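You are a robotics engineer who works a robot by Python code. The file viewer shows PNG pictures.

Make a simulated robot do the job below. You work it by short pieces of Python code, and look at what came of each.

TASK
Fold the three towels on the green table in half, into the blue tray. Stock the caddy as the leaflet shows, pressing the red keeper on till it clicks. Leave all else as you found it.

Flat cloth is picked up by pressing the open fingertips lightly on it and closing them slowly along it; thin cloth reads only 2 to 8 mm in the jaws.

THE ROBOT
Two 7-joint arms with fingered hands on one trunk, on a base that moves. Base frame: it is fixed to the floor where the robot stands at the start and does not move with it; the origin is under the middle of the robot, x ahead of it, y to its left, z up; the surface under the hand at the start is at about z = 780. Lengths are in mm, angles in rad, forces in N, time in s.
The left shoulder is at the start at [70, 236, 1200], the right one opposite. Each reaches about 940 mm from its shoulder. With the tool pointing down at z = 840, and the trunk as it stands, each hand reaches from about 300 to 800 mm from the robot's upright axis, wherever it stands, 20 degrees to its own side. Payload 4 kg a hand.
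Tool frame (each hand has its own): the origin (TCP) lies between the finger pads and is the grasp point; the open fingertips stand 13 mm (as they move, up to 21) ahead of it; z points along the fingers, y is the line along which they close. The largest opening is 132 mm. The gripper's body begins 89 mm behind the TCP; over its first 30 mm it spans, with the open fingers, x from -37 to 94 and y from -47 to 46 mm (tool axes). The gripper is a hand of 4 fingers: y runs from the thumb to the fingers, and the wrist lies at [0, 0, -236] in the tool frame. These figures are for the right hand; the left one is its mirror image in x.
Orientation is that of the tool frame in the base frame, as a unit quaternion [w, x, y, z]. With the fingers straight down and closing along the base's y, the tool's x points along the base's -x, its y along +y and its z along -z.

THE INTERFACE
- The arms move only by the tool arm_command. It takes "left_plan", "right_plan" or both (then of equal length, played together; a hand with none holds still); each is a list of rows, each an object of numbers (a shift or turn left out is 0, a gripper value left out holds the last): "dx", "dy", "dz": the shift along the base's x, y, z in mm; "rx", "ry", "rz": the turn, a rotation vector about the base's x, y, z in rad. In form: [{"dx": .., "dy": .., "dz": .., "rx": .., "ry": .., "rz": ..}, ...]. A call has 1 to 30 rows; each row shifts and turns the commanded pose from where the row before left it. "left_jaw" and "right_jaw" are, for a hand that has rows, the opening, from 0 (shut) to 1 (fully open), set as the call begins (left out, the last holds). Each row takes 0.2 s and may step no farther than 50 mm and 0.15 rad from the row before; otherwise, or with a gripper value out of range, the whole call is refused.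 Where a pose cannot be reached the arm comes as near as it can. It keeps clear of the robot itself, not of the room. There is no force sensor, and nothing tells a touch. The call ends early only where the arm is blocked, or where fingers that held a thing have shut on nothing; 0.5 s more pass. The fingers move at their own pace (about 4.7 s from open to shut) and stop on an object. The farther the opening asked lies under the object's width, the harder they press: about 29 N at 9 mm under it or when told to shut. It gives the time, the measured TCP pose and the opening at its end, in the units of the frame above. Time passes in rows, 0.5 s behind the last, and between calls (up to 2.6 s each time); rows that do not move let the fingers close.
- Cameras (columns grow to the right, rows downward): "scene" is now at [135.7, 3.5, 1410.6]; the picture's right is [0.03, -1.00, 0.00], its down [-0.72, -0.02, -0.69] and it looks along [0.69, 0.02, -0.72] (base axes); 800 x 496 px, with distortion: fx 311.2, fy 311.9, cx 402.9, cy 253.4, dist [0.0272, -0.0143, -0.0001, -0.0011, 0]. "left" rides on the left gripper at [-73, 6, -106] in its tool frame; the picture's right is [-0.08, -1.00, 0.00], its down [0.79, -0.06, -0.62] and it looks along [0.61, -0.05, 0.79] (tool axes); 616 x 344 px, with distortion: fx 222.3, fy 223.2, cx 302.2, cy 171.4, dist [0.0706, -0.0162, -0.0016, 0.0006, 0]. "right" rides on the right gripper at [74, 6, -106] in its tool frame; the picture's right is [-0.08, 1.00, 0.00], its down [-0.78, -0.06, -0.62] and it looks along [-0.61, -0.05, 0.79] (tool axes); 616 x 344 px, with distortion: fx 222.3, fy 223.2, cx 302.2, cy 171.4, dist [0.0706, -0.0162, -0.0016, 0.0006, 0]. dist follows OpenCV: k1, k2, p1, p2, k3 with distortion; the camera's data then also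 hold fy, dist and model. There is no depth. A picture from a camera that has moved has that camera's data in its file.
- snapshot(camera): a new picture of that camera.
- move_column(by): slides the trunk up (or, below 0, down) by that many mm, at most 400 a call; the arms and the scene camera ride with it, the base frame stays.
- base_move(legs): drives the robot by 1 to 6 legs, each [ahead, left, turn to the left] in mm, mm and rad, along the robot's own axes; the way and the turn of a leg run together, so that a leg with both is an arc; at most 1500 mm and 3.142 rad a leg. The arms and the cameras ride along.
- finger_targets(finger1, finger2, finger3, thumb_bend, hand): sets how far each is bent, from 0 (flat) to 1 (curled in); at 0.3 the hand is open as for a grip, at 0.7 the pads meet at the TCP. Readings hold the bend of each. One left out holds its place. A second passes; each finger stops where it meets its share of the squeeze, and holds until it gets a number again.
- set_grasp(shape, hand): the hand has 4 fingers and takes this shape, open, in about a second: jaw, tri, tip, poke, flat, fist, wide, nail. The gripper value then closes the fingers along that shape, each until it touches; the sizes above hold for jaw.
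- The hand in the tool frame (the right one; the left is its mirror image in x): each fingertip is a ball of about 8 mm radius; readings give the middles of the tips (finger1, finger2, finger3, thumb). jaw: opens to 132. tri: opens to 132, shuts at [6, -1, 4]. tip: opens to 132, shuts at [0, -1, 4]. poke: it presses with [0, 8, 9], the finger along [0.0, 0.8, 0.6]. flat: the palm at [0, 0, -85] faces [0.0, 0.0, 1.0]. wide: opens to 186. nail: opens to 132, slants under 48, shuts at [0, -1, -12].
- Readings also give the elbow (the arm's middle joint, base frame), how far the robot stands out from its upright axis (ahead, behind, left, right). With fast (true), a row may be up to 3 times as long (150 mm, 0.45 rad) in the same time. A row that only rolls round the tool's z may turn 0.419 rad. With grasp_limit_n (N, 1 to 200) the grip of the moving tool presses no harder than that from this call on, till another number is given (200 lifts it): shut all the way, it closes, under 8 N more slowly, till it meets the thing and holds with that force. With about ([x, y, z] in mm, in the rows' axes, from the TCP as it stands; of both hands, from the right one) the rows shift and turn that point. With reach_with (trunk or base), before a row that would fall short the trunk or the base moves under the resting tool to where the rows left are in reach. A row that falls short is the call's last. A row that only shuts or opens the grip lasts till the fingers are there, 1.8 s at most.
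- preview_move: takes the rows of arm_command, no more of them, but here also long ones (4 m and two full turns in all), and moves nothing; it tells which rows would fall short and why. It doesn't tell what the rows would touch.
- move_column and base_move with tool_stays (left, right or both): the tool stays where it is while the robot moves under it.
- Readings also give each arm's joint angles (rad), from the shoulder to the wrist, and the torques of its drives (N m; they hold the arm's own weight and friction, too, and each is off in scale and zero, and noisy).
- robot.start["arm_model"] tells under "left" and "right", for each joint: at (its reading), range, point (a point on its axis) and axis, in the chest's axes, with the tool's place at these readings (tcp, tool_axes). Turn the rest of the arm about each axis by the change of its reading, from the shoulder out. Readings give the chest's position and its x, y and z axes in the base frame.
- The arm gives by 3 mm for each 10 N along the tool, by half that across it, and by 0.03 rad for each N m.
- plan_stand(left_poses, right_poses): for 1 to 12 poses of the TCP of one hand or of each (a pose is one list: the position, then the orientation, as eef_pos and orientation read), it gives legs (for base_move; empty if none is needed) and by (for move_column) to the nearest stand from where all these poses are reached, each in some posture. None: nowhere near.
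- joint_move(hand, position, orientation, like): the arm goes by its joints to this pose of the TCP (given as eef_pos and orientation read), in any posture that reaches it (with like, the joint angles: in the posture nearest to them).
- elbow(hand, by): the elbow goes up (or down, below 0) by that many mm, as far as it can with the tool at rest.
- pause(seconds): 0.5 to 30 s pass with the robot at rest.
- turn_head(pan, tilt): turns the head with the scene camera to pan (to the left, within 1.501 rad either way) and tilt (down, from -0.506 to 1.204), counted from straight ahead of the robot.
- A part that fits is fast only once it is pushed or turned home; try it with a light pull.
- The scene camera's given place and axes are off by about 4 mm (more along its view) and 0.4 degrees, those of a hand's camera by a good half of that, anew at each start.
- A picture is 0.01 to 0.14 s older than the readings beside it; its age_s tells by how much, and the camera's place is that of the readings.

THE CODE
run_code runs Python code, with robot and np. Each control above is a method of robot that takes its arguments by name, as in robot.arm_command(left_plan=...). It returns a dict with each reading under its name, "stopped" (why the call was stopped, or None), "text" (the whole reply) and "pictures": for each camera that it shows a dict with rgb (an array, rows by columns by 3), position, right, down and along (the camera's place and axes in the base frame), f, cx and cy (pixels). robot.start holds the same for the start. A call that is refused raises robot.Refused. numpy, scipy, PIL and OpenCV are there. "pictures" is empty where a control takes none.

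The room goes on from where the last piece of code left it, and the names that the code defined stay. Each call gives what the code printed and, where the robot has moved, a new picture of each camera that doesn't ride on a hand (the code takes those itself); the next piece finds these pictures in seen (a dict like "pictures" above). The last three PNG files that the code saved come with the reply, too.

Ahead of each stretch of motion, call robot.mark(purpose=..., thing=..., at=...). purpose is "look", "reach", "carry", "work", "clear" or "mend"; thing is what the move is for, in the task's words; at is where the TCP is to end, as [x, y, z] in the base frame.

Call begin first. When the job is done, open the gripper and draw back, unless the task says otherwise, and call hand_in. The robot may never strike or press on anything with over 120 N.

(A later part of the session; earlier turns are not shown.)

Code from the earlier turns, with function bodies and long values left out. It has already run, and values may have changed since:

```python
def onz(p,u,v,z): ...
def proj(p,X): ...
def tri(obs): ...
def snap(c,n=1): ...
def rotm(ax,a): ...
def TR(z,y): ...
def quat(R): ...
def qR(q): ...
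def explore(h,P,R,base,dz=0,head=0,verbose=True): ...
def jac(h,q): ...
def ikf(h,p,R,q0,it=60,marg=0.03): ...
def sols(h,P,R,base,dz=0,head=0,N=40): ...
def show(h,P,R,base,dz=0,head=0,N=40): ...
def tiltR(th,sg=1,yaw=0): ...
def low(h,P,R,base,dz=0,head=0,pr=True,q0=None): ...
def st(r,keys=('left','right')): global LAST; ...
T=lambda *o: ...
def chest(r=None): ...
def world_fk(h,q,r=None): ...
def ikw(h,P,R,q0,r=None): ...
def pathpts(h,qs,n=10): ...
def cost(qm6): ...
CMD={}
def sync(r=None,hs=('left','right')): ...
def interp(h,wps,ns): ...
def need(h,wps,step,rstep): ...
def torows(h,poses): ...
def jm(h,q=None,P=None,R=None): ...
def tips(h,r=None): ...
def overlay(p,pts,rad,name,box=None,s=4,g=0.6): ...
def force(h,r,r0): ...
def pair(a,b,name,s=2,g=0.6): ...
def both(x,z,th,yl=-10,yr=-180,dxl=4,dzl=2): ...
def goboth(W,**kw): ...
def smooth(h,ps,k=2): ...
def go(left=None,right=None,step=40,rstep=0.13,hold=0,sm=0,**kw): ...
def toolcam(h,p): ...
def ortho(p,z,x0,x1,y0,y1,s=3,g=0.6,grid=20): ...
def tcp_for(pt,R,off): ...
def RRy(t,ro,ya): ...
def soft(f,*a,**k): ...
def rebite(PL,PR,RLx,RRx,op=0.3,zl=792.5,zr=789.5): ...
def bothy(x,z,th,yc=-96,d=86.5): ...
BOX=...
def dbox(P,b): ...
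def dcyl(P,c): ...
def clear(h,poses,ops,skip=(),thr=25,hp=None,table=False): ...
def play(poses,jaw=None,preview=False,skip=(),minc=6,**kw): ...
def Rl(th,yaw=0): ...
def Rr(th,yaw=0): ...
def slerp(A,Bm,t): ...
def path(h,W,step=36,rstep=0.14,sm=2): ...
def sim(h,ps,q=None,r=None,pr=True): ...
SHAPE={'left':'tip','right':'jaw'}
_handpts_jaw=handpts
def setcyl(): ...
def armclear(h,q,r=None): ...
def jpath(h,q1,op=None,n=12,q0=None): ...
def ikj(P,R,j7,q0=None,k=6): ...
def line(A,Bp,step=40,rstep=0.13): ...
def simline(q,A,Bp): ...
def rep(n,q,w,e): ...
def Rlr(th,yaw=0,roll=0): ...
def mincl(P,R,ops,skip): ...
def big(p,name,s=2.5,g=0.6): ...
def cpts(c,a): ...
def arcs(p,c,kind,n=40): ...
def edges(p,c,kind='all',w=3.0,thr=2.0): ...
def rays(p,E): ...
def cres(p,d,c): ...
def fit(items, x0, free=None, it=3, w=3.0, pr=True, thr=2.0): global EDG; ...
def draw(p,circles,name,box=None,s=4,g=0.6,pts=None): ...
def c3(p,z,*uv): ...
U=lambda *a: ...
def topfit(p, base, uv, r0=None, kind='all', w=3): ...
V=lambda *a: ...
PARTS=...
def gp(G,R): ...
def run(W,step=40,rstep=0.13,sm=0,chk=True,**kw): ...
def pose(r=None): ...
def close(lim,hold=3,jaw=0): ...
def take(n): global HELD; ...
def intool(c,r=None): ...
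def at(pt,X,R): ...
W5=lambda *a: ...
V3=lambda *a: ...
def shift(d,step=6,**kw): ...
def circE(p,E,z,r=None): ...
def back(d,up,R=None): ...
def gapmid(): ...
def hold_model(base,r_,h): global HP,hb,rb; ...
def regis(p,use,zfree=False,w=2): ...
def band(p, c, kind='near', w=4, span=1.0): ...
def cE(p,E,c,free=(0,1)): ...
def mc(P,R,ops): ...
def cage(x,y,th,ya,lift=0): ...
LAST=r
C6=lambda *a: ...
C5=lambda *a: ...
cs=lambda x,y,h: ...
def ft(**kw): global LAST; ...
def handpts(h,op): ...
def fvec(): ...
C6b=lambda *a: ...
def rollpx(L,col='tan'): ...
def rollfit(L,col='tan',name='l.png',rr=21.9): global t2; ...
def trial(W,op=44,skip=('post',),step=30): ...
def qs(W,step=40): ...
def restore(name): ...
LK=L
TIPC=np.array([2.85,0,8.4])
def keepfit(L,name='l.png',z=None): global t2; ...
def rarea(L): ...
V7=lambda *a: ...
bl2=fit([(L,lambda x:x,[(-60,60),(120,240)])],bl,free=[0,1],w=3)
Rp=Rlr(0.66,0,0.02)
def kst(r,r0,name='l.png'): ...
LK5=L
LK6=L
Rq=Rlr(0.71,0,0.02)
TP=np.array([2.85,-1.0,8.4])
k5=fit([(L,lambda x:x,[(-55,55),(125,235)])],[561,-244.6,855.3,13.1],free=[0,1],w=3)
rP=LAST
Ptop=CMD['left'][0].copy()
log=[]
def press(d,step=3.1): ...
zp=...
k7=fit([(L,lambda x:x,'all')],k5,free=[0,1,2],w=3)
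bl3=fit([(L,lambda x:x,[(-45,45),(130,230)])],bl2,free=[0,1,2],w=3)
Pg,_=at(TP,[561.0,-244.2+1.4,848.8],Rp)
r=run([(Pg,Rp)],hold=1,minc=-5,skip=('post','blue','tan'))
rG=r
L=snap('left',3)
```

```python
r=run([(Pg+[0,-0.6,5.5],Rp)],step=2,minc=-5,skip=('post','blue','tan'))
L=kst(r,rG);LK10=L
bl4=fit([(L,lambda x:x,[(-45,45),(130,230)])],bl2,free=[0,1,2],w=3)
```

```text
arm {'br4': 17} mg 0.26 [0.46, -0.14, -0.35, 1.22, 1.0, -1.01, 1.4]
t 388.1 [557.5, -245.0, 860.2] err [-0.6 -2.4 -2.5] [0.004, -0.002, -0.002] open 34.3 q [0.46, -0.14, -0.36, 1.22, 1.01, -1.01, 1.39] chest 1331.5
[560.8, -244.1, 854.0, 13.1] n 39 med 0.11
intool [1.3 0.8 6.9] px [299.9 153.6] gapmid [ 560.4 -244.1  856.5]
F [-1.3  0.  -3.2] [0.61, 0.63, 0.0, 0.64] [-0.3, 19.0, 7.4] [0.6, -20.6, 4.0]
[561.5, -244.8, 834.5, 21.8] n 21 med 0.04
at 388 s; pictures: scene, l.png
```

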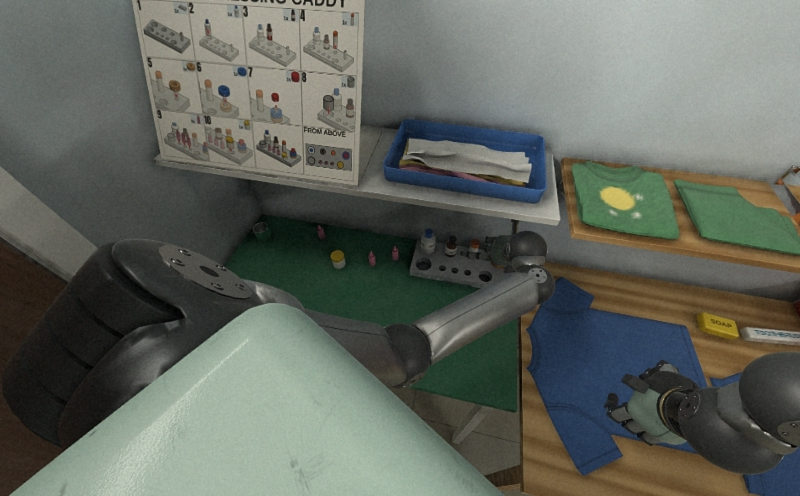

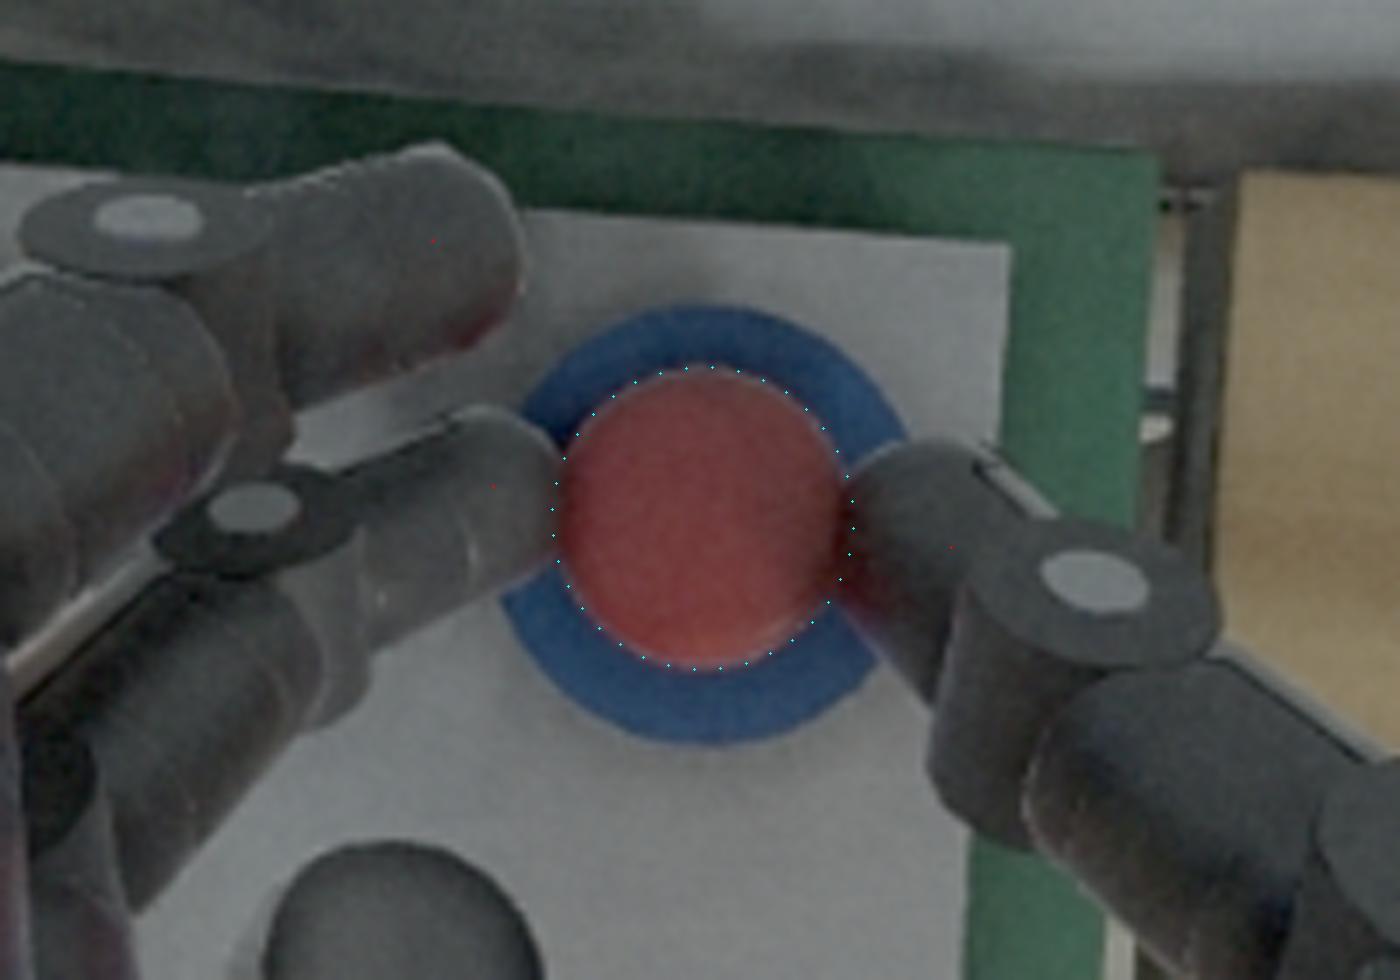

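```python
robot.mark(purpose='clear',thing='red keeper',at=[510,-243,885])
r=ft(finger2=0.6,thumb_bend=0.585)
PARTS['keeper']=(561,-244.2,13.2,18,838);take('cup');CP=np.array([530.2,485.])
SHAPE['left']='jaw'
for th in (0.25,0.3,0.4):
  for yaw in (0.3,0.5,0.7,0.9):
    R=Rlr(th,yaw,0.0);P,_=at(TIPC,[*CP,810],R)
    c=clear('left',[(P,R),(P+[0,0,18],R)],[60],(),thr=30)
    q=ikj(P,R,0.25,k=1)
    print(th,yaw,{k:v[0] for k,v in c.items()},q.round(2).tolist(),armclear('left',q))
print()
for yaw in (-0.2,0,0.2):
  for th,zf in ((0.42,811),(0.36,803),(0.3,795),(0.3,789)):
    R=Rlr(th,yaw,0.0);P,_=at(TIPC,[511,-34,zf+30],R)
    c=clear('left',[(P,R)],[44,56],(),thr=30)
    q=ikj(P,R,0.0,k=1)
    print(th,yaw,zf,{k:v[0] for k,v in c.items()},q.round(2).tolist(),armclear('left',q))
SHAPE['left']='pinch'
```

```text
t 389.3 open 42.1 [0.61, 0.6, 0.0, 0.58] [[-22.8, 23.1, 5.9], [0.1, 25.0, 6.3], [23.0, 103.4, -13.4], [0.5, -29.0, 3.8]] None
0.25 0.3 {'back': 24.3, 'leftwall': -7.8, 'shelf': 12.5} [0.4, 0.54, 1.16, 0.94, 0.28, -1.35, 0.83] {'shelf': 22, 'leaflet': 42, 'leftwall': 30}
0.25 0.5 {'back': 29.4, 'leftwall': -5.5, 'shelf': 12.5} [0.39, 0.53, 1.11, 0.95, 0.35, -1.33, 1.01] {'shelf': 23, 'leaflet': 43, 'leftwall': 41}
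0.25 0.7 {'leftwall': -1.3, 'shelf': 12.5} [0.39, 0.54, 1.05, 0.94, 0.43, -1.32, 1.18] {'shelf': 21, 'leaflet': 42}
0.25 0.9 {'leftwall': -2.3, 'shelf': 12.5} [0.4, 0.55, 0.98, 0.91, 0.51, -1.3, 1.35] {'shelf': 18, 'leaflet': 39}
0.3 0.3 {'leftwall': -6.8, 'shelf': 15.7} [0.4, 0.5, 1.21, 1.0, 0.28, -1.32, 0.79] {'shelf': 27, 'leftwall': 34}
0.3 0.5 {'leftwall': -4.0, 'shelf': 15.7} [0.39, 0.49, 1.15, 1.01, 0.38, -1.3, 0.95] {'shelf': 27}
0.3 0.7 {'leftwall': -0.4, 'shelf': 15.7} [0.4, 0.49, 1.08, 1.0, 0.5, -1.27, 1.09] {'shelf': 25}
0.3 0.9 {'leftwall': 3.1, 'shelf': 15.7} [0.43, 0.51, 1.02, 0.95, 0.65, -1.23, 1.2] {'shelf': 18, 'leaflet': 39}
0.4 0.3 {'leftwall': -5.0, 'shelf': 23.8} [0.42, 0.42, 1.31, 1.1, 0.26, -1.26, 0.71] {'shelf': 37, 'leftwall': 40}
0.4 0.5 {'leftwall': -1.6, 'shelf': 23.8} [0.42, 0.4, 1.24, 1.12, 0.42, -1.21, 0.82] {'shelf': 35}
0.4 0.7 {'leftwall': 1.6, 'shelf': 23.8} [0.46, 0.4, 1.18, 1.08, 0.63, -1.13, 0.85] {'shelf': 28}
0.4 0.9 {'leftwall': 6.8, 'shelf': 23.8} [0.58, 0.42, 1.21, 1.0, 0.85, -0.98, 0.8] {'shelf': 9, 'leaflet': 29}

0.42 -0.2 811 {'shelf': 12.7, 'caddy': 20.5, 'saline': 11.2, 'salinen': 21.3} [0.12, 0.0, 0.11, 1.77, 0.67, -1.44, 1.06] {'shelf': 8}
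0.36 -0.2 803 {'shelf': 15.3, 'caddy': 13.7, 'saline': 10.5, 'salinen': 20.6} [0.21, 0.0, 0.07, 1.66, 1.03, -1.47, 0.73] {'shelf': 11}
0.3 -0.2 795 {'shelf': 18.7, 'caddy': 6.9, 'saline': 9.9, 'salinen': 20.0} [0.14, 0.05, 0.22, 1.69, -0.1, -1.54, 1.72] {'shelf': 14}
0.3 -0.2 789 {'shelf': 24.7, 'caddy': 0.9, 'saline': 9.9, 'salinen': 20.0} [0.27, 0.0, 0.07, 1.56, 1.15, -1.49, 0.61] {'shelf': 20}
0.42 0 811 {'shelf': 12.7, 'caddy': 20.5, 'saline': 18.6, 'salinen': 28.7} [0.23, -0.0, -0.01, 1.66, 1.29, -1.37, 0.75] {'shelf': 8}
0.36 0 803 {'shelf': 15.3, 'caddy': 13.6, 'saline': 18.0, 'salinen': 28.1} [0.29, 0.0, -0.0, 1.58, 1.4, -1.41, 0.62] {'shelf': 11}
0.3 0 795 {'shelf': 18.7, 'caddy': 6.8, 'saline': 17.5, 'salinen': 27.6} [0.15, 0.12, 0.18, 1.68, -0.34, -1.56, 2.21] {'shelf': 14}
0.3 0 789 {'shelf': 24.7, 'caddy': 0.9, 'saline': 17.5, 'salinen': 27.6, 'vCn': 28.4} [0.32, -0.0, 0.02, 1.49, 1.4, -1.43, 0.61] {'shelf': 20}
0.42 0.2 811 {'shelf': 12.7, 'caddy': 20.5, 'saline': 25.9} [0.13, 0.28, 0.02, 1.74, -0.55, -1.53, 2.8] {'shelf': 8}
0.36 0.2 803 {'shelf': 15.3, 'caddy': 13.6, 'saline': 25.5} [0.17, 0.22, 0.1, 1.68, -0.67, -1.56, 2.82] {'shelf': 11}
0.3 0.2 795 {'shelf': 18.7, 'caddy': 6.8, 'saline': 25.0} [0.2, 0.17, 0.17, 1.62, -0.75, -1.59, 2.8] {'shelf': 14}
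0.3 0.2 789 {'shelf': 24.7, 'caddy': 0.8, 'saline': 25.0, 'vCn': 28.2} [0.17, 0.18, 0.12, 1.63, -0.49, -1.57, 2.61] {'shelf': 20}
at 389 s; pictures: scene
```

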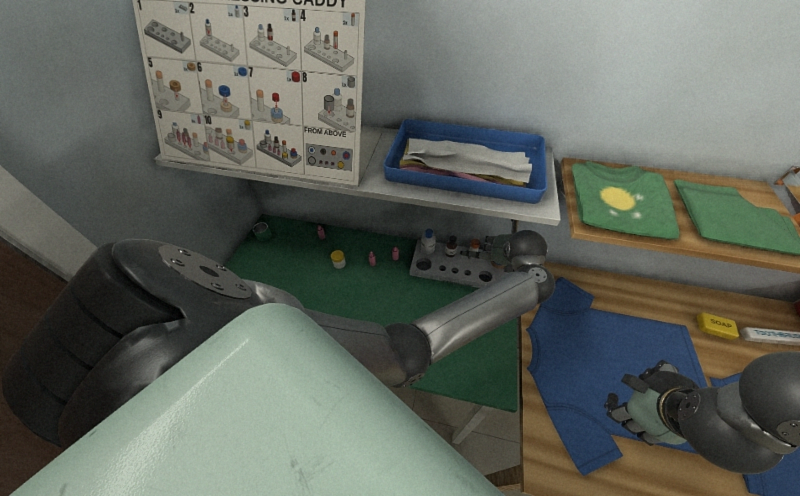

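```python
SHAPE['left']='jaw'
for th in (0.3,0.36):
 for roll in (0,0.08):
  for yaw in (0.7,0.8,0.9,1.0,1.1,1.2):
    R=Rlr(th,yaw,roll);P,_=at(TIPC,[*CP,809],R)
    c=clear('left',[(P,R),(P+[0,0,12],R)],[56],(),thr=22)
    q=ikj(P,R,0.5,k=1)
    print(th,roll,yaw,{k:(v[0],v[2]) for k,v in c.items()},q.round(2).tolist(),armclear('left',q))
SHAPE['left']='pinch'
print(_handpts_jaw('left',56)[36:].round().tolist())
```

```text
0.3 0 0.7 {'leftwall': (0.7, [-23.0, 49.0, -15.0])} [0.31, 0.5, 1.06, 1.03, 0.23, -1.31, 1.39] {'shelf': 30}
0.3 0 0.8 {'leftwall': (2.7, [-23.0, 49.0, -15.0])} [0.36, 0.5, 1.03, 1.0, 0.44, -1.28, 1.3] {'shelf': 30}
0.3 0 0.9 {'leftwall': (3.1, [-80.0, 6.0, -112.0])} [0.43, 0.51, 1.02, 0.94, 0.64, -1.23, 1.2] {'shelf': 19, 'leaflet': 40}
0.3 0 1.0 {'leftwall': (1.1, [-80.0, 6.0, -112.0])} [0.45, 0.52, 0.99, 0.9, 0.71, -1.21, 1.25] {'shelf': 16, 'leaflet': 36}
0.3 0 1.1 {'leftwall': (-0.6, [-80.0, 6.0, -112.0])} [0.48, 0.53, 0.96, 0.86, 0.77, -1.18, 1.31] {'shelf': 12, 'leaflet': 33}
0.3 0 1.2 {'leftwall': (-1.8, [-80.0, 6.0, -112.0])} [0.5, 0.55, 0.93, 0.82, 0.8, -1.17, 1.41] {'shelf': 7, 'leaflet': 28}
0.3 0.08 0.7 {'leftwall': (2.6, [-23.0, 49.0, -15.0])} [0.46, 0.5, 1.02, 0.92, 0.72, -1.19, 0.91] {'shelf': 16, 'leaflet': 36}
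0.3 0.08 0.8 {'leftwall': (4.5, [-23.0, 49.0, -15.0])} [0.49, 0.52, 1.0, 0.88, 0.79, -1.16, 0.96] {'shelf': 12, 'leaflet': 33}
0.3 0.08 0.9 {'leftwall': (6.8, [-23.0, 49.0, -15.0])} [0.52, 0.53, 0.97, 0.83, 0.84, -1.14, 1.03] {'shelf': 6, 'leaflet': 27}
0.3 0.08 1.0 {'leftwall': (7.1, [-80.0, 6.0, -112.0])} [0.53, 0.55, 0.93, 0.79, 0.85, -1.13, 1.15] {'shelf': 2, 'leaflet': 23}
0.3 0.08 1.1 {'leftwall': (4.5, [-80.0, 6.0, -112.0])} [0.53, 0.58, 0.87, 0.75, 0.84, -1.15, 1.3] {'shelf': 1, 'leaflet': 22}
0.3 0.08 1.2 {'leftwall': (2.3, [-80.0, 6.0, -112.0])} [0.52, 0.6, 0.81, 0.71, 0.81, -1.19, 1.47] {'shelf': 1, 'leaflet': 21}
0.36 0 0.7 {'leftwall': (1.8, [-23.0, 49.0, -15.0])} [0.19, 0.5, 1.05, 1.11, -0.16, -1.27, 1.81] {'shelf': 35}
0.36 0 0.8 {'leftwall': (4.0, [-23.0, 49.0, -15.0])} [0.19, 0.5, 1.0, 1.1, -0.06, -1.28, 1.85] {'shelf': 35}
0.36 0 0.9 {'leftwall': (6.6, [-23.0, 49.0, -15.0])} [0.21, 0.5, 0.96, 1.09, 0.08, -1.29, 1.84] {'shelf': 35}
0.36 0 1.0 {'leftwall': (8.2, [-80.0, 6.0, -112.0])} [0.25, 0.5, 0.92, 1.07, 0.28, -1.28, 1.78] {'shelf': 35}
0.36 0 1.1 {'leftwall': (7.0, [-80.0, 6.0, -112.0])} [0.34, 0.5, 0.89, 1.0, 0.56, -1.24, 1.6] {'shelf': 33}
0.36 0 1.2 {'leftwall': (6.1, [-80.0, 6.0, -112.0])} [0.6, 0.5, 1.07, 0.82, 0.96, -0.96, 1.14] {'shelf': -5, 'leaflet': 16}
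0.36 0.08 0.7 {'leftwall': (3.9, [-23.0, 49.0, -15.0])} [0.2, 0.5, 0.95, 1.1, 0.07, -1.28, 1.66] {'shelf': 36}
0.36 0.08 0.8 {'leftwall': (5.8, [-23.0, 49.0, -15.0])} [0.24, 0.5, 0.91, 1.07, 0.26, -1.28, 1.6] {'shelf': 36}
0.36 0.08 0.9 {'leftwall': (8.3, [-23.0, 49.0, -15.0])} [0.32, 0.5, 0.88, 1.01, 0.53, -1.25, 1.43] {'shelf': 36}
0.36 0.08 1.0 {'leftwall': (11.1, [-23.0, 49.0, -15.0])} [0.52, 0.5, 0.97, 0.86, 0.88, -1.07, 1.09] {'shelf': 10, 'leaflet': 31}
0.36 0.08 1.1 {'leftwall': (12.1, [-80.0, 6.0, -112.0])} [0.68, 0.52, 1.11, 0.74, 1.02, -0.85, 0.95] {'shelf': -16, 'leaflet': 4}
0.36 0.08 1.2 {'leftwall': (10.2, [-80.0, 6.0, -112.0])} [0.65, 0.55, 1.0, 0.69, 1.01, -0.91, 1.15] {'shelf': -13, 'leaflet': 7}
[[-18.0, -25.0, -105.0, 24.0], [-18.0, -25.0, -130.0, 24.0], [-18.0, 25.0, -105.0, 24.0], [-18.0, 25.0, -130.0, 24.0], [18.0, -25.0, -105.0, 24.0], [18.0, -25.0, -130.0, 24.0], [18.0, 25.0, -105.0, 24.0], [18.0, 25.0, -130.0, 24.0], [-80.0, 6.0, -112.0, 18.0], [-55.0, 4.0, -125.0, 14.0], [48.0, 0.0, -135.0, 16.0], [0.0, 0.0, -165.0, 36.0], [0.0, 0.0, -200.0, 36.0], [0.0, 0.0, -236.0, 42.0]]
at 389 s; pictures: none, as the robot has not moved
```

```python
Ru=Rlr(0.35,0.92,0.06);fu=np.array([np.cos(.92),np.sin(.92),0]);P0,R0=CMD['left']
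W0=[(P0+[-3,0.5,12],Rlr(0.69,0,0.02)),(P0+[-48,2,22],Rlr(0.68,0,0.02))]
print(trial(W0,op=36,skip=()))
SHAPE['left']='jaw'
for ys in ((-0.15,-0.05,0.3,0.7),(-0.25,-0.15,0.25,0.7)):
    W1=[gp([450,-170,872],Rlr(0.6,ys[0],0.02)),gp([420,0,862],Rlr(0.5,ys[1],0.02)),gp([410,200,850],Rlr(0.42,ys[2],0.03)),gp([450,370,835],Rlr(0.37,ys[3],0.05)),at(TIPC,np.r_[CP,818]-50*fu,Ru)]
    W2=[at(TIPC,np.r_[CP,809],Ru)]
    print(trial(W0+W1+W2,op=56,skip=('keeper','blue','tube','post'),step=45))
qs(W0+W1+W2,48)
SHAPE['left']='pinch'
```

```text
({'shelf': 16, 'shelf2': 24, 'br4': 17}, {'post': 18.1, 'keeper': 10.9, 'shelf': 19.9}, np.float64(0.2), [0.39, -0.12, -0.5, 1.39, 1.26, -1.06, 1.24])
({'shelf': -29, 'shelf2': 24, 'br4': 17, 'leaflet': -9}, {'shelf': 19.9, 'leftwall': 8.1}, np.float64(0.03), [0.77, 0.49, 1.35, 0.83, 1.01, -0.73, 0.54])
({'shelf': 16, 'shelf2': 24, 'br4': 17}, {'shelf': 19.9, 'leftwall': 8.1}, np.float64(0.2), [0.46, 0.49, 0.98, 0.93, 0.77, -1.14, 1.12])
[ 555. -242.  875.] [0.45, -0.13, -0.38, 1.26, 1.05, -1.01, 1.37] 0.0 [ 149.  -41. 1036.] {'shelf': 17, 'shelf2': 24, 'br3': 41, 'br4': 17}
[ 510. -241.  885.] [0.39, -0.12, -0.5, 1.39, 1.27, -1.07, 1.24] 0.1 [ 134.  -31. 1025.] {'shelf': 22, 'shelf2': 35}
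[ 489. -217.  882.] [0.3, -0.05, -0.5, 1.56, 1.27, -1.14, 1.15] 0.0 [ 120.    1. 1010.] {'shelf': 33}
[ 468. -194.  879.] [0.21, 0.01, -0.49, 1.7, 1.25, -1.2, 1.08] 0.1 [104.  33. 998.] {'shelf': 44}
[ 447. -170.  876.] [0.12, 0.05, -0.46, 1.83, 1.18, -1.26, 1.04] 0.1 [ 84.  63. 990.] {}
[ 440. -128.  873.] [0.06, 0.11, -0.41, 1.91, 1.2, -1.31, 1.01] 0.1 [ 75.  91. 988.] {}
[432. -85. 871.] [-0.02, 0.14, -0.34, 1.99, 1.18, -1.35, 1.0] 0.1 [ 60. 114. 986.] {}
[425. -43. 869.] [-0.1, 0.13, -0.22, 2.05, 1.12, -1.37, 0.97] 0.0 [ 36. 126. 985.] {}
[418.  -1. 866.] [-0.16, 0.07, -0.07, 2.1, 1.04, -1.39, 0.91] 0.2 [  9. 123. 985.] {}
[416.  39. 864.] [-0.19, 0.05, 0.03, 2.12, 1.04, -1.41, 0.9] 0.1 [ -0. 124. 986.] {}
[414.  79. 861.] [-0.2, 0.03, 0.14, 2.12, 1.03, -1.43, 0.88] 0.0 [ -6. 122. 986.] {}
[412. 119. 859.] [-0.2, 0.01, 0.25, 2.11, 1.02, -1.45, 0.86] 0.0 [ -8. 118. 985.] {}
[410. 159. 857.] [-0.18, -0.0, 0.36, 2.1, 1.02, -1.46, 0.84] 0.0 [ -5. 115. 985.] {}
[408. 199. 854.] [-0.16, -0.0, 0.46, 2.07, 1.01, -1.48, 0.82] 0.0 [  3. 114. 985.] {}
[419. 241. 851.] [-0.11, 0.04, 0.55, 1.98, 1.03, -1.49, 0.84] 0.0 [ 25. 121. 985.] {'shelf': 43}
[429. 283. 847.] [-0.05, 0.09, 0.63, 1.88, 1.03, -1.5, 0.86] 0.0 [ 50. 130. 987.] {'shelf': 31}
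[439. 326. 843.] [0.01, 0.14, 0.7, 1.77, 1.04, -1.49, 0.89] 0.0 [ 78. 139. 991.] {'shelf': 21, 'leaflet': 42}
[449. 368. 839.] [0.08, 0.21, 0.77, 1.63, 1.03, -1.46, 0.92] 0.0 [ 107.  150. 1000.] {'shelf': 16, 'leaflet': 37}
[475. 406. 833.] [0.2, 0.28, 0.83, 1.43, 1.0, -1.38, 0.97] 0.0 [ 152.  156. 1016.] {'shelf': 20, 'leaflet': 40}
[500. 445. 827.] [0.33, 0.38, 0.89, 1.2, 0.95, -1.28, 1.05] 0.1 [ 198.  168. 1042.] {'shelf': 25}
[515. 465. 822.] [0.4, 0.42, 0.94, 1.07, 0.86, -1.21, 1.08] 0.0 [ 217.  176. 1057.] {'shelf': 27}
[531. 485. 818.] [0.46, 0.49, 0.98, 0.93, 0.77, -1.14, 1.12] 0.1 [ 236.  188. 1076.] {'shelf': 20, 'leaflet': 40}
at 389 s; pictures: none, as the robot has not moved
```

```python
r=run(W0,step=[9,24],minc=2,skip=('keeper',))
robot.mark(purpose='reach',thing='metal cup',at=at(TIPC,np.r_[CP,809],Ru)[0].round().tolist())
SHAPE['left']='jaw'
r=run(W1[:3],step=[42,46,46],sm=1,minc=8,jaw=56/132,grasp_limit_n=12)
print(r['left_fingertips'],r['left_elbow'])
print(trial(W1[3:]+W2,op=56,skip=(),step=40))
```

```text
arm {'shelf': 16, 'shelf2': 24, 'br4': 16} mg 0.20 [0.39, -0.12, -0.5, 1.39, 1.26, -1.06, 1.24]
  clearance left {'post': (14.6, 0, [0.0, -31.0, 4.0])}
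t 391.2 [510.4, -241.8, 884.6] err [ 0.3 -1.2 -0.1] [0.0, 0.001, -0.003] open 42.5 q [0.39, -0.11, -0.51, 1.4, 1.28, -1.07, 1.24] chest 1331.4
t 394.1 [407.8, 198.4, 854.6] err [-0.6 -0.2  0.3] [-0.006, 0.001, 0.001] open 55.4 q [-0.16, 0.01, 0.44, 2.07, 1.09, -1.5, 0.78] chest 1331.3
[[-23.8, 35.9, 5.2], [-0.6, 35.7, 5.5], [23.8, 36.8, 5.5], [-0.1, -36.8, 3.9]] [4.1, 119.9, 984.0]
({'shelf': 16}, {'leftwall': 8.1}, np.float64(0.36), [0.47, 0.49, 0.98, 0.93, 0.8, -1.13, 1.09])
at 394 s; pictures: scene
```

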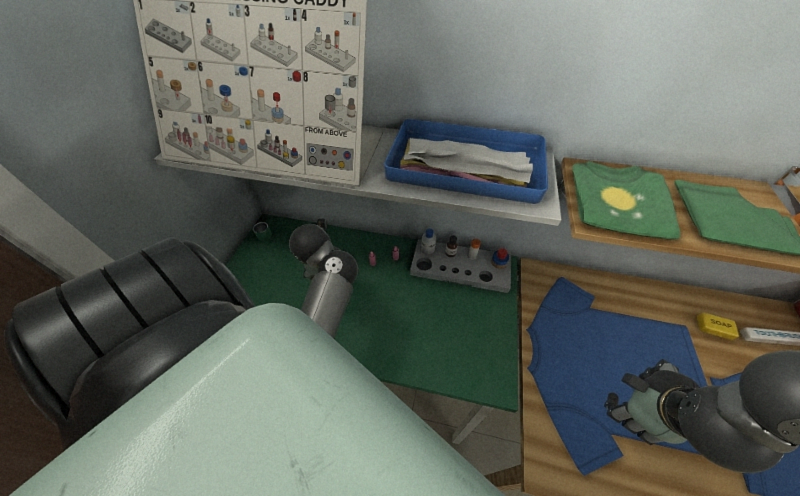

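```python
W=[gp([448,368,826],Rlr(0.37,0.72,0.05)),at(TIPC,np.r_[CP,812]-52*fu,Ru)]
r=run(W,step=[40,32],sm=1,minc=8)
L=snap('left',4);LC=L;big(L,'l2.png',3);print(r['left_elbow'])
```

```text
t 396.7 [499.2, 442.9, 820.3] err [ 0.2 -0.2 -0.6] [-0.003, 0.003, -0.003] open 55.4 q [0.33, 0.36, 0.9, 1.21, 0.96, -1.28, 1.03] chest 1331.0
[194.9, 167.0, 1039.0]
at 397 s; pictures: scene, l2.png
```

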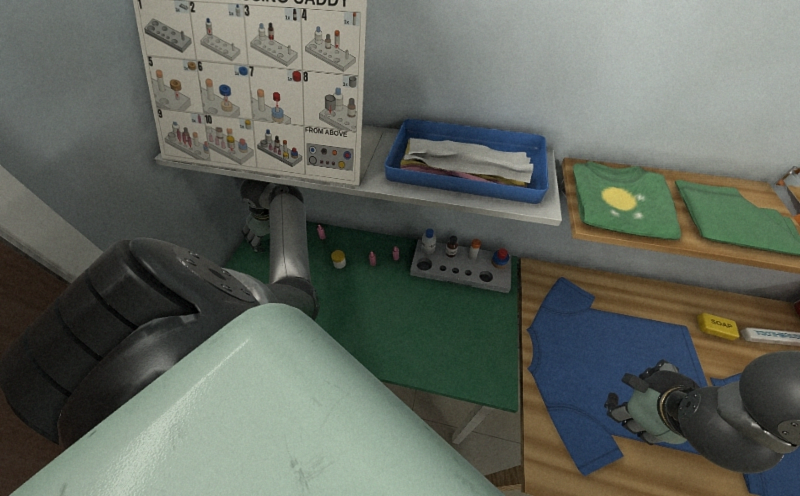

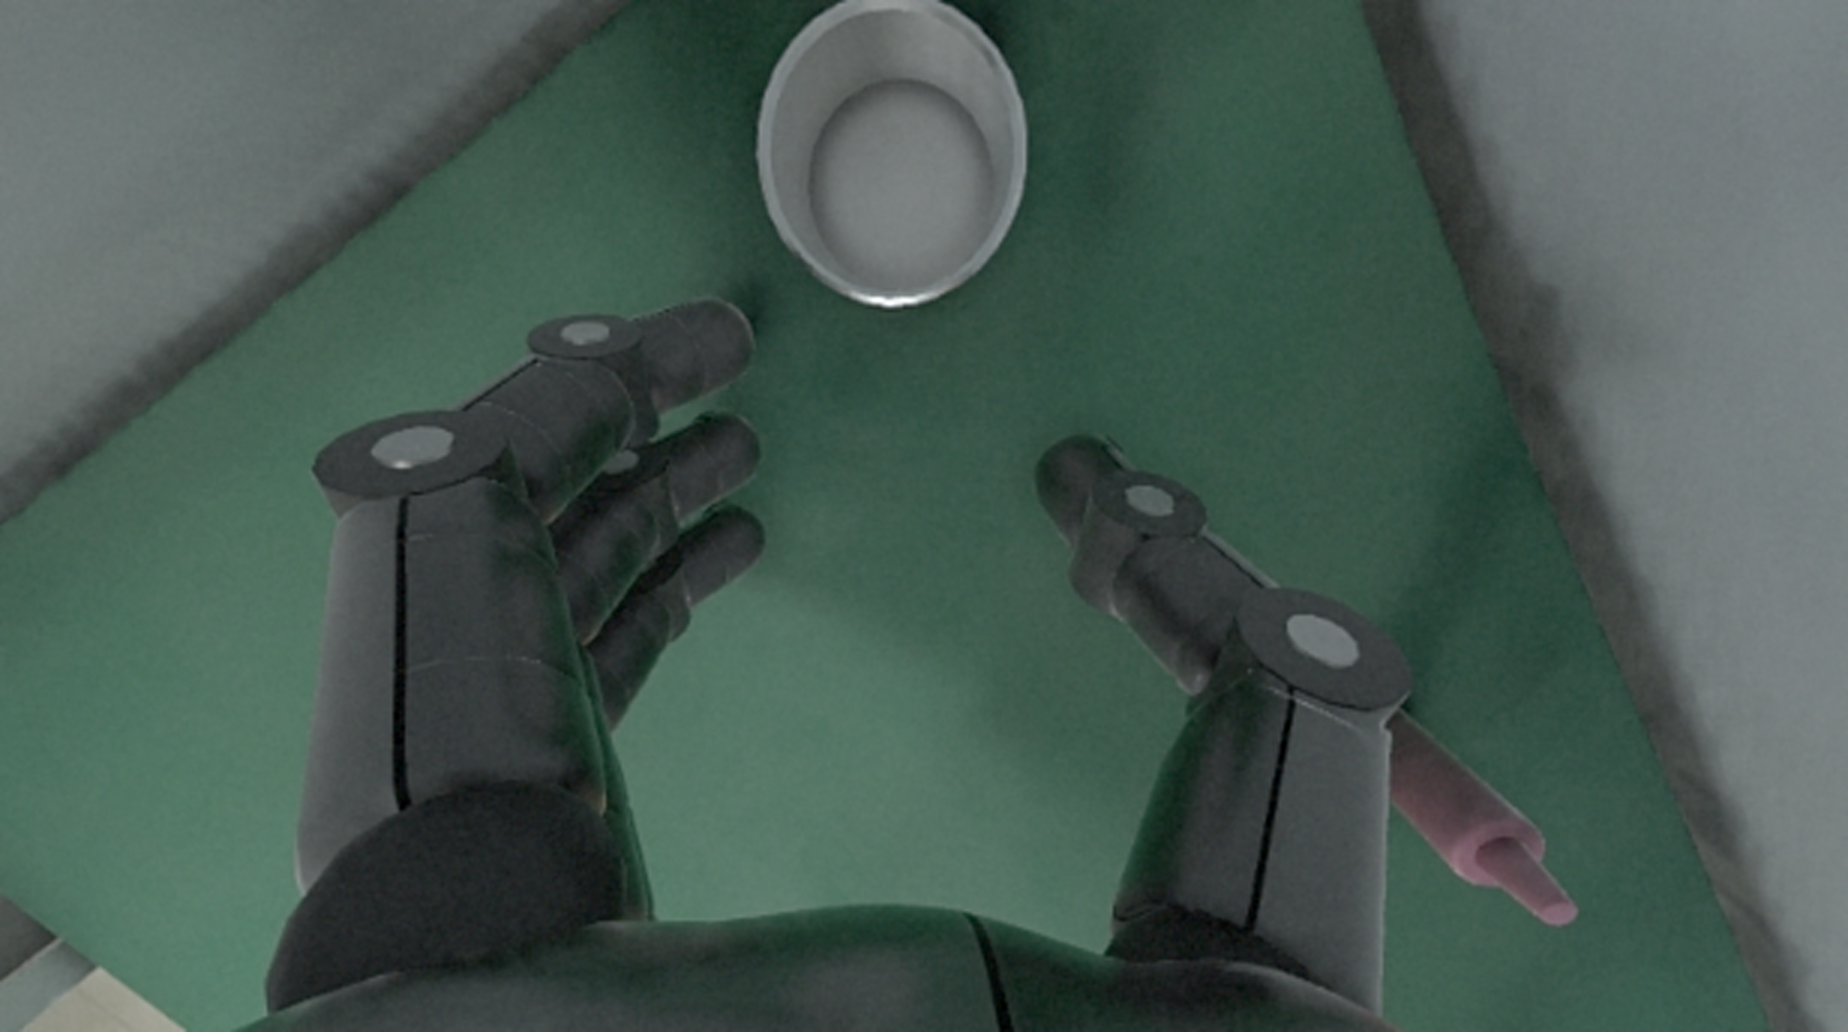

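```python
g1=c3(LC,818,*V3((757,150),(890,307),(1027,150),(800,25),(985,30)));print(g1)
g2=c3(LK,818,*V3((905,70),(1020,192),(1129,70)));print(g2)
a1=fit([(LC,lambda x:x,'all')],g1,free=[0,1,3],w=1.5)
a2=fit([(LK,lambda x:x,'near')],g2,free=[0,1,3],w=1.5)
cr=fit([(LC,lambda x:x,'all'),(LK,lambda x:x,'near')],a1,w=1.5)
draw(LC,[cr],'l.png',box=(230,0,370,120),s=8)
for u in [(5,520),(300,255),(630,3)]:print(onz(LC,*V3(u)[0],780).round(1))
```

```text
[526.3 489.3 818.   23. ]
[530.1 486.6 818.   22.7]
[526.3, 489.2, 818.0, 22.8] n 35 med 0.05
[530.1, 486.7, 818.0, 22.7] n 20 med 0.04
[526.4, 489.2, 818.1, 22.8] n 51 med 0.08
[290.3 549.4 780. ]
[403.5 552.4 780. ]
[498.7 547.8 780. ]
at 397 s; pictures: l.png
```

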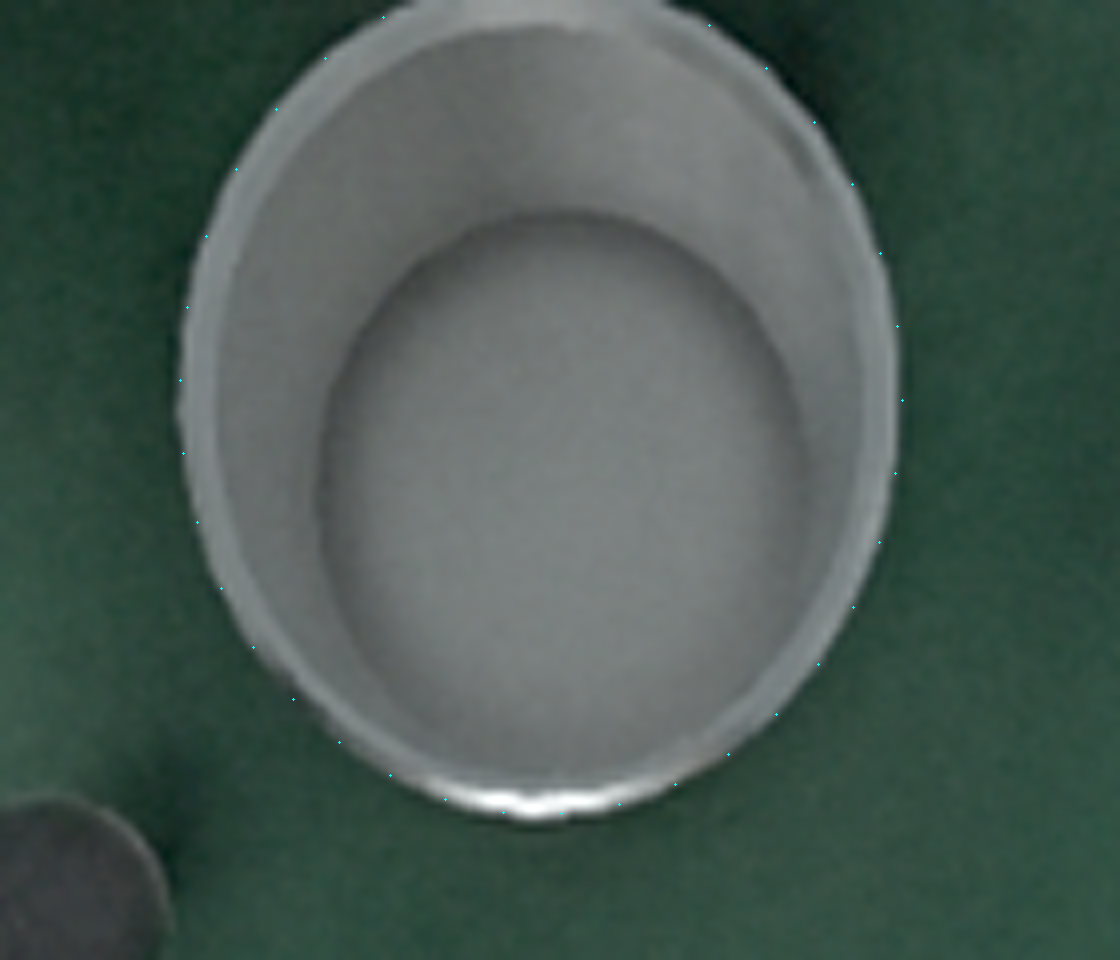

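```python
cr=fit([(LC,lambda x:x,'all')],np.r_[a1[:2],821,22.2],free=[0,1,2],w=2)
BOX['leftwall']=([170,547.5,0],[900,900,2500])
Pu,_=at(TIPC+[0,0.3,0],[cr[0],cr[1],cr[2]-9.7],Ru);print(Pu,CMD['left'][0])
P0=CMD['left'][0];lat=np.array([-fu[1],fu[0],0]);d=Pu-P0
r=run([(Pu-40*fu,Ru),(Pu,Ru)],step=[12,14],minc=3)
L=snap('left',3);LC2=L
c2=fit([(L,lambda x:x,'all')],cr,free=[0,1,2],w=3);print(intool(c2).round(1),intool(c2-[0,0,9.7,0]).round(1))
draw(L,[c2],'l.png',box=(180,60,440,240),s=6,pts=proj(L,tips('left')))
```

```text
[526.2, 488.7, 821.1, 22.2] n 35 med 0.05
[526.7 488.  820.3] [499.  443.1 820.9]
  arm {'shelf': 20} mg 0.54 [0.45, 0.48, 0.98, 0.96, 0.79, -1.16, 1.1]
  clearance left {'leftwall': (8.2, 14, [-23.0, 49.0, -15.0])}
t 398.3 [527.0, 487.4, 819.6] err [ 0.3 -0.6 -0.7] [-0.003, 0.003, -0.003] open 55.4 q [0.44, 0.48, 0.98, 0.97, 0.8, -1.17, 1.08] chest 1331.0
[525.3, 488.7, 819.2, 22.2] n 40 med 0.25
[0.2 2.1 0.4] [3.5 1.5 9.6]
at 398 s; pictures: scene, l.png
```

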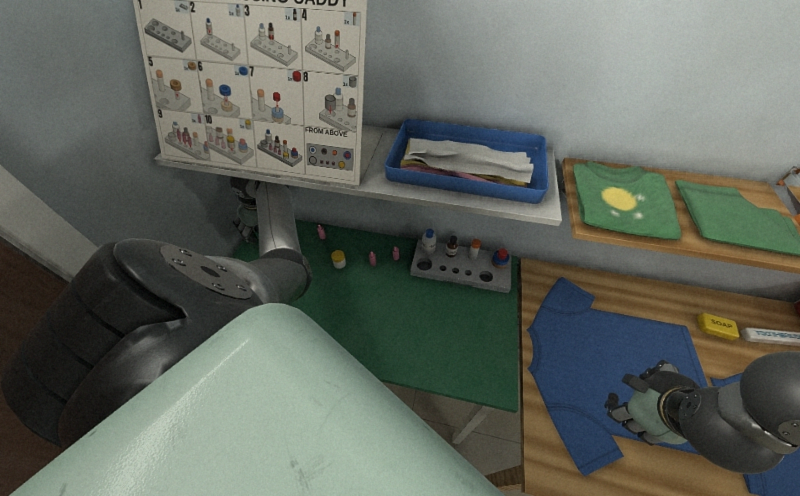

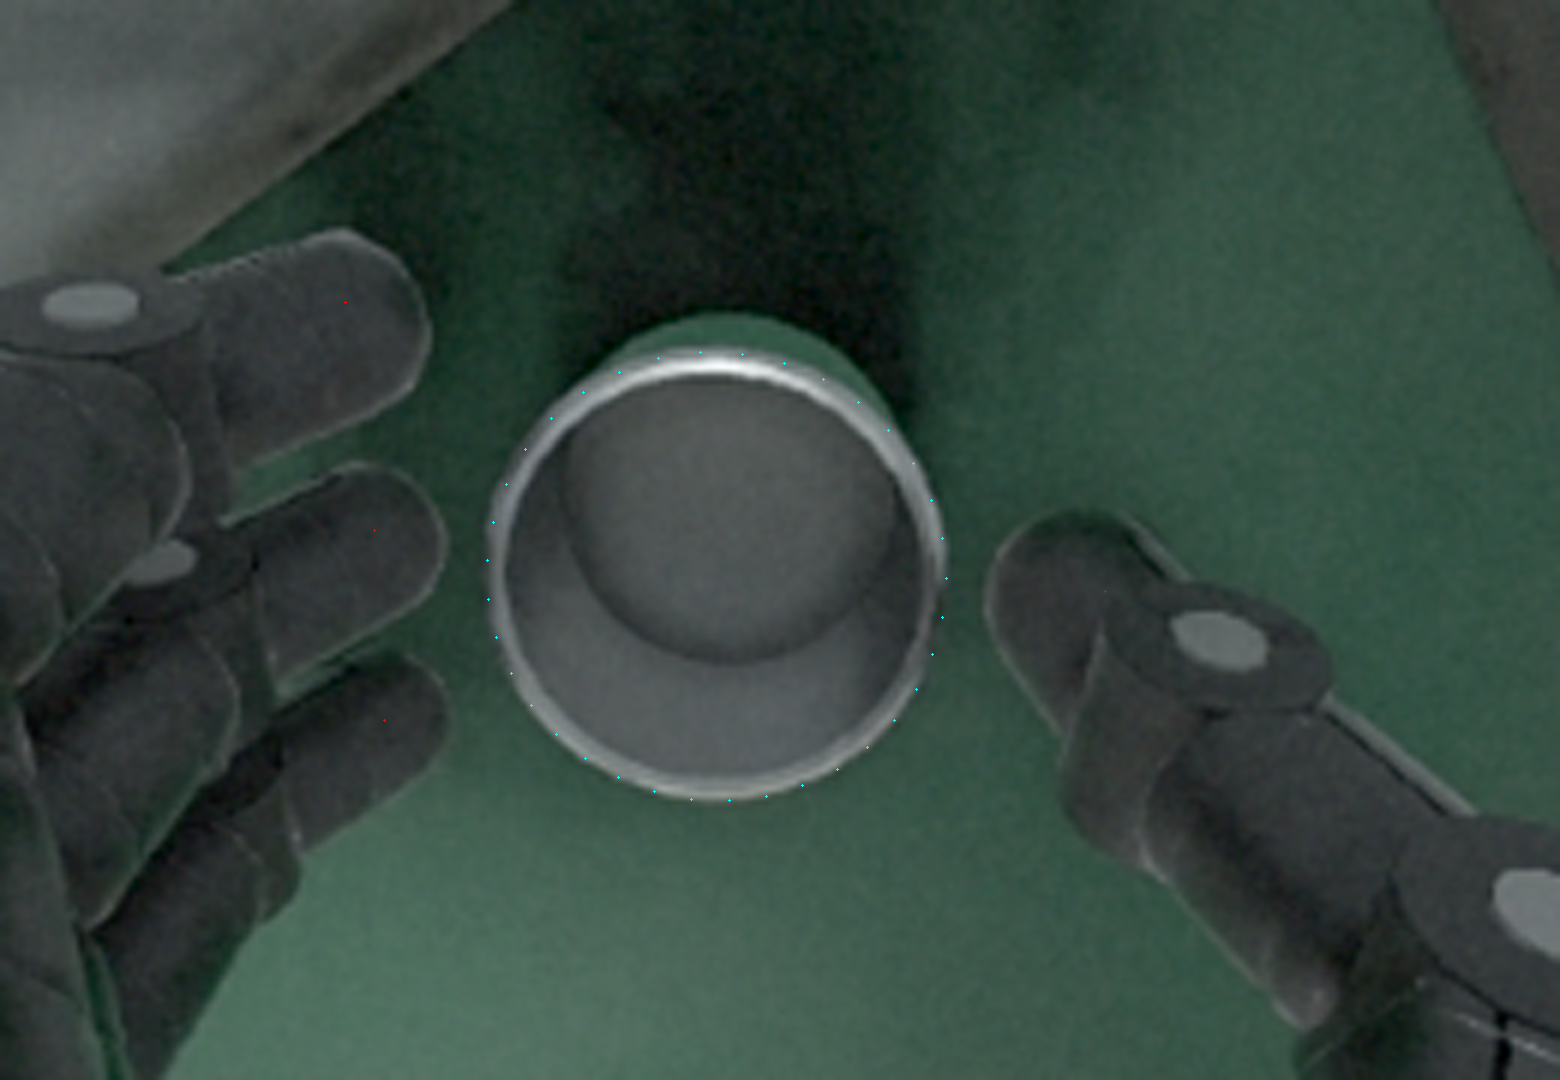

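```python
r=close(10,hold=2);print(r['left_fingertips'],r['left_bend'])
L=snap('left',3);LC3=L
c2=fit([(L,lambda x:x,'all')],c2,free=[0,1,2],w=3);print(intool(c2).round(1))
draw(L,[c2],'l.png',box=(180,60,440,240),s=6,pts=proj(L,tips('left')))
```

```text
clearance left {'leftwall': (8.2, 0, [-23.0, 49.0, -15.0])}
t 400.8 open 32.4 [-0.6, 28.1, 4.7] [0.0, -30.1, 2.7]
[[-23.1, 18.8, 6.0], [-0.6, 28.1, 4.7], [22.5, 15.2, 5.0], [0.0, -30.1, 2.7]] [0.64, 0.58, 0.66, 0.58]
[525.5, 487.9, 818.0, 22.2] n 40 med 0.16
[0.8 1.3 1.1]
at 401 s; pictures: scene, l.png
```

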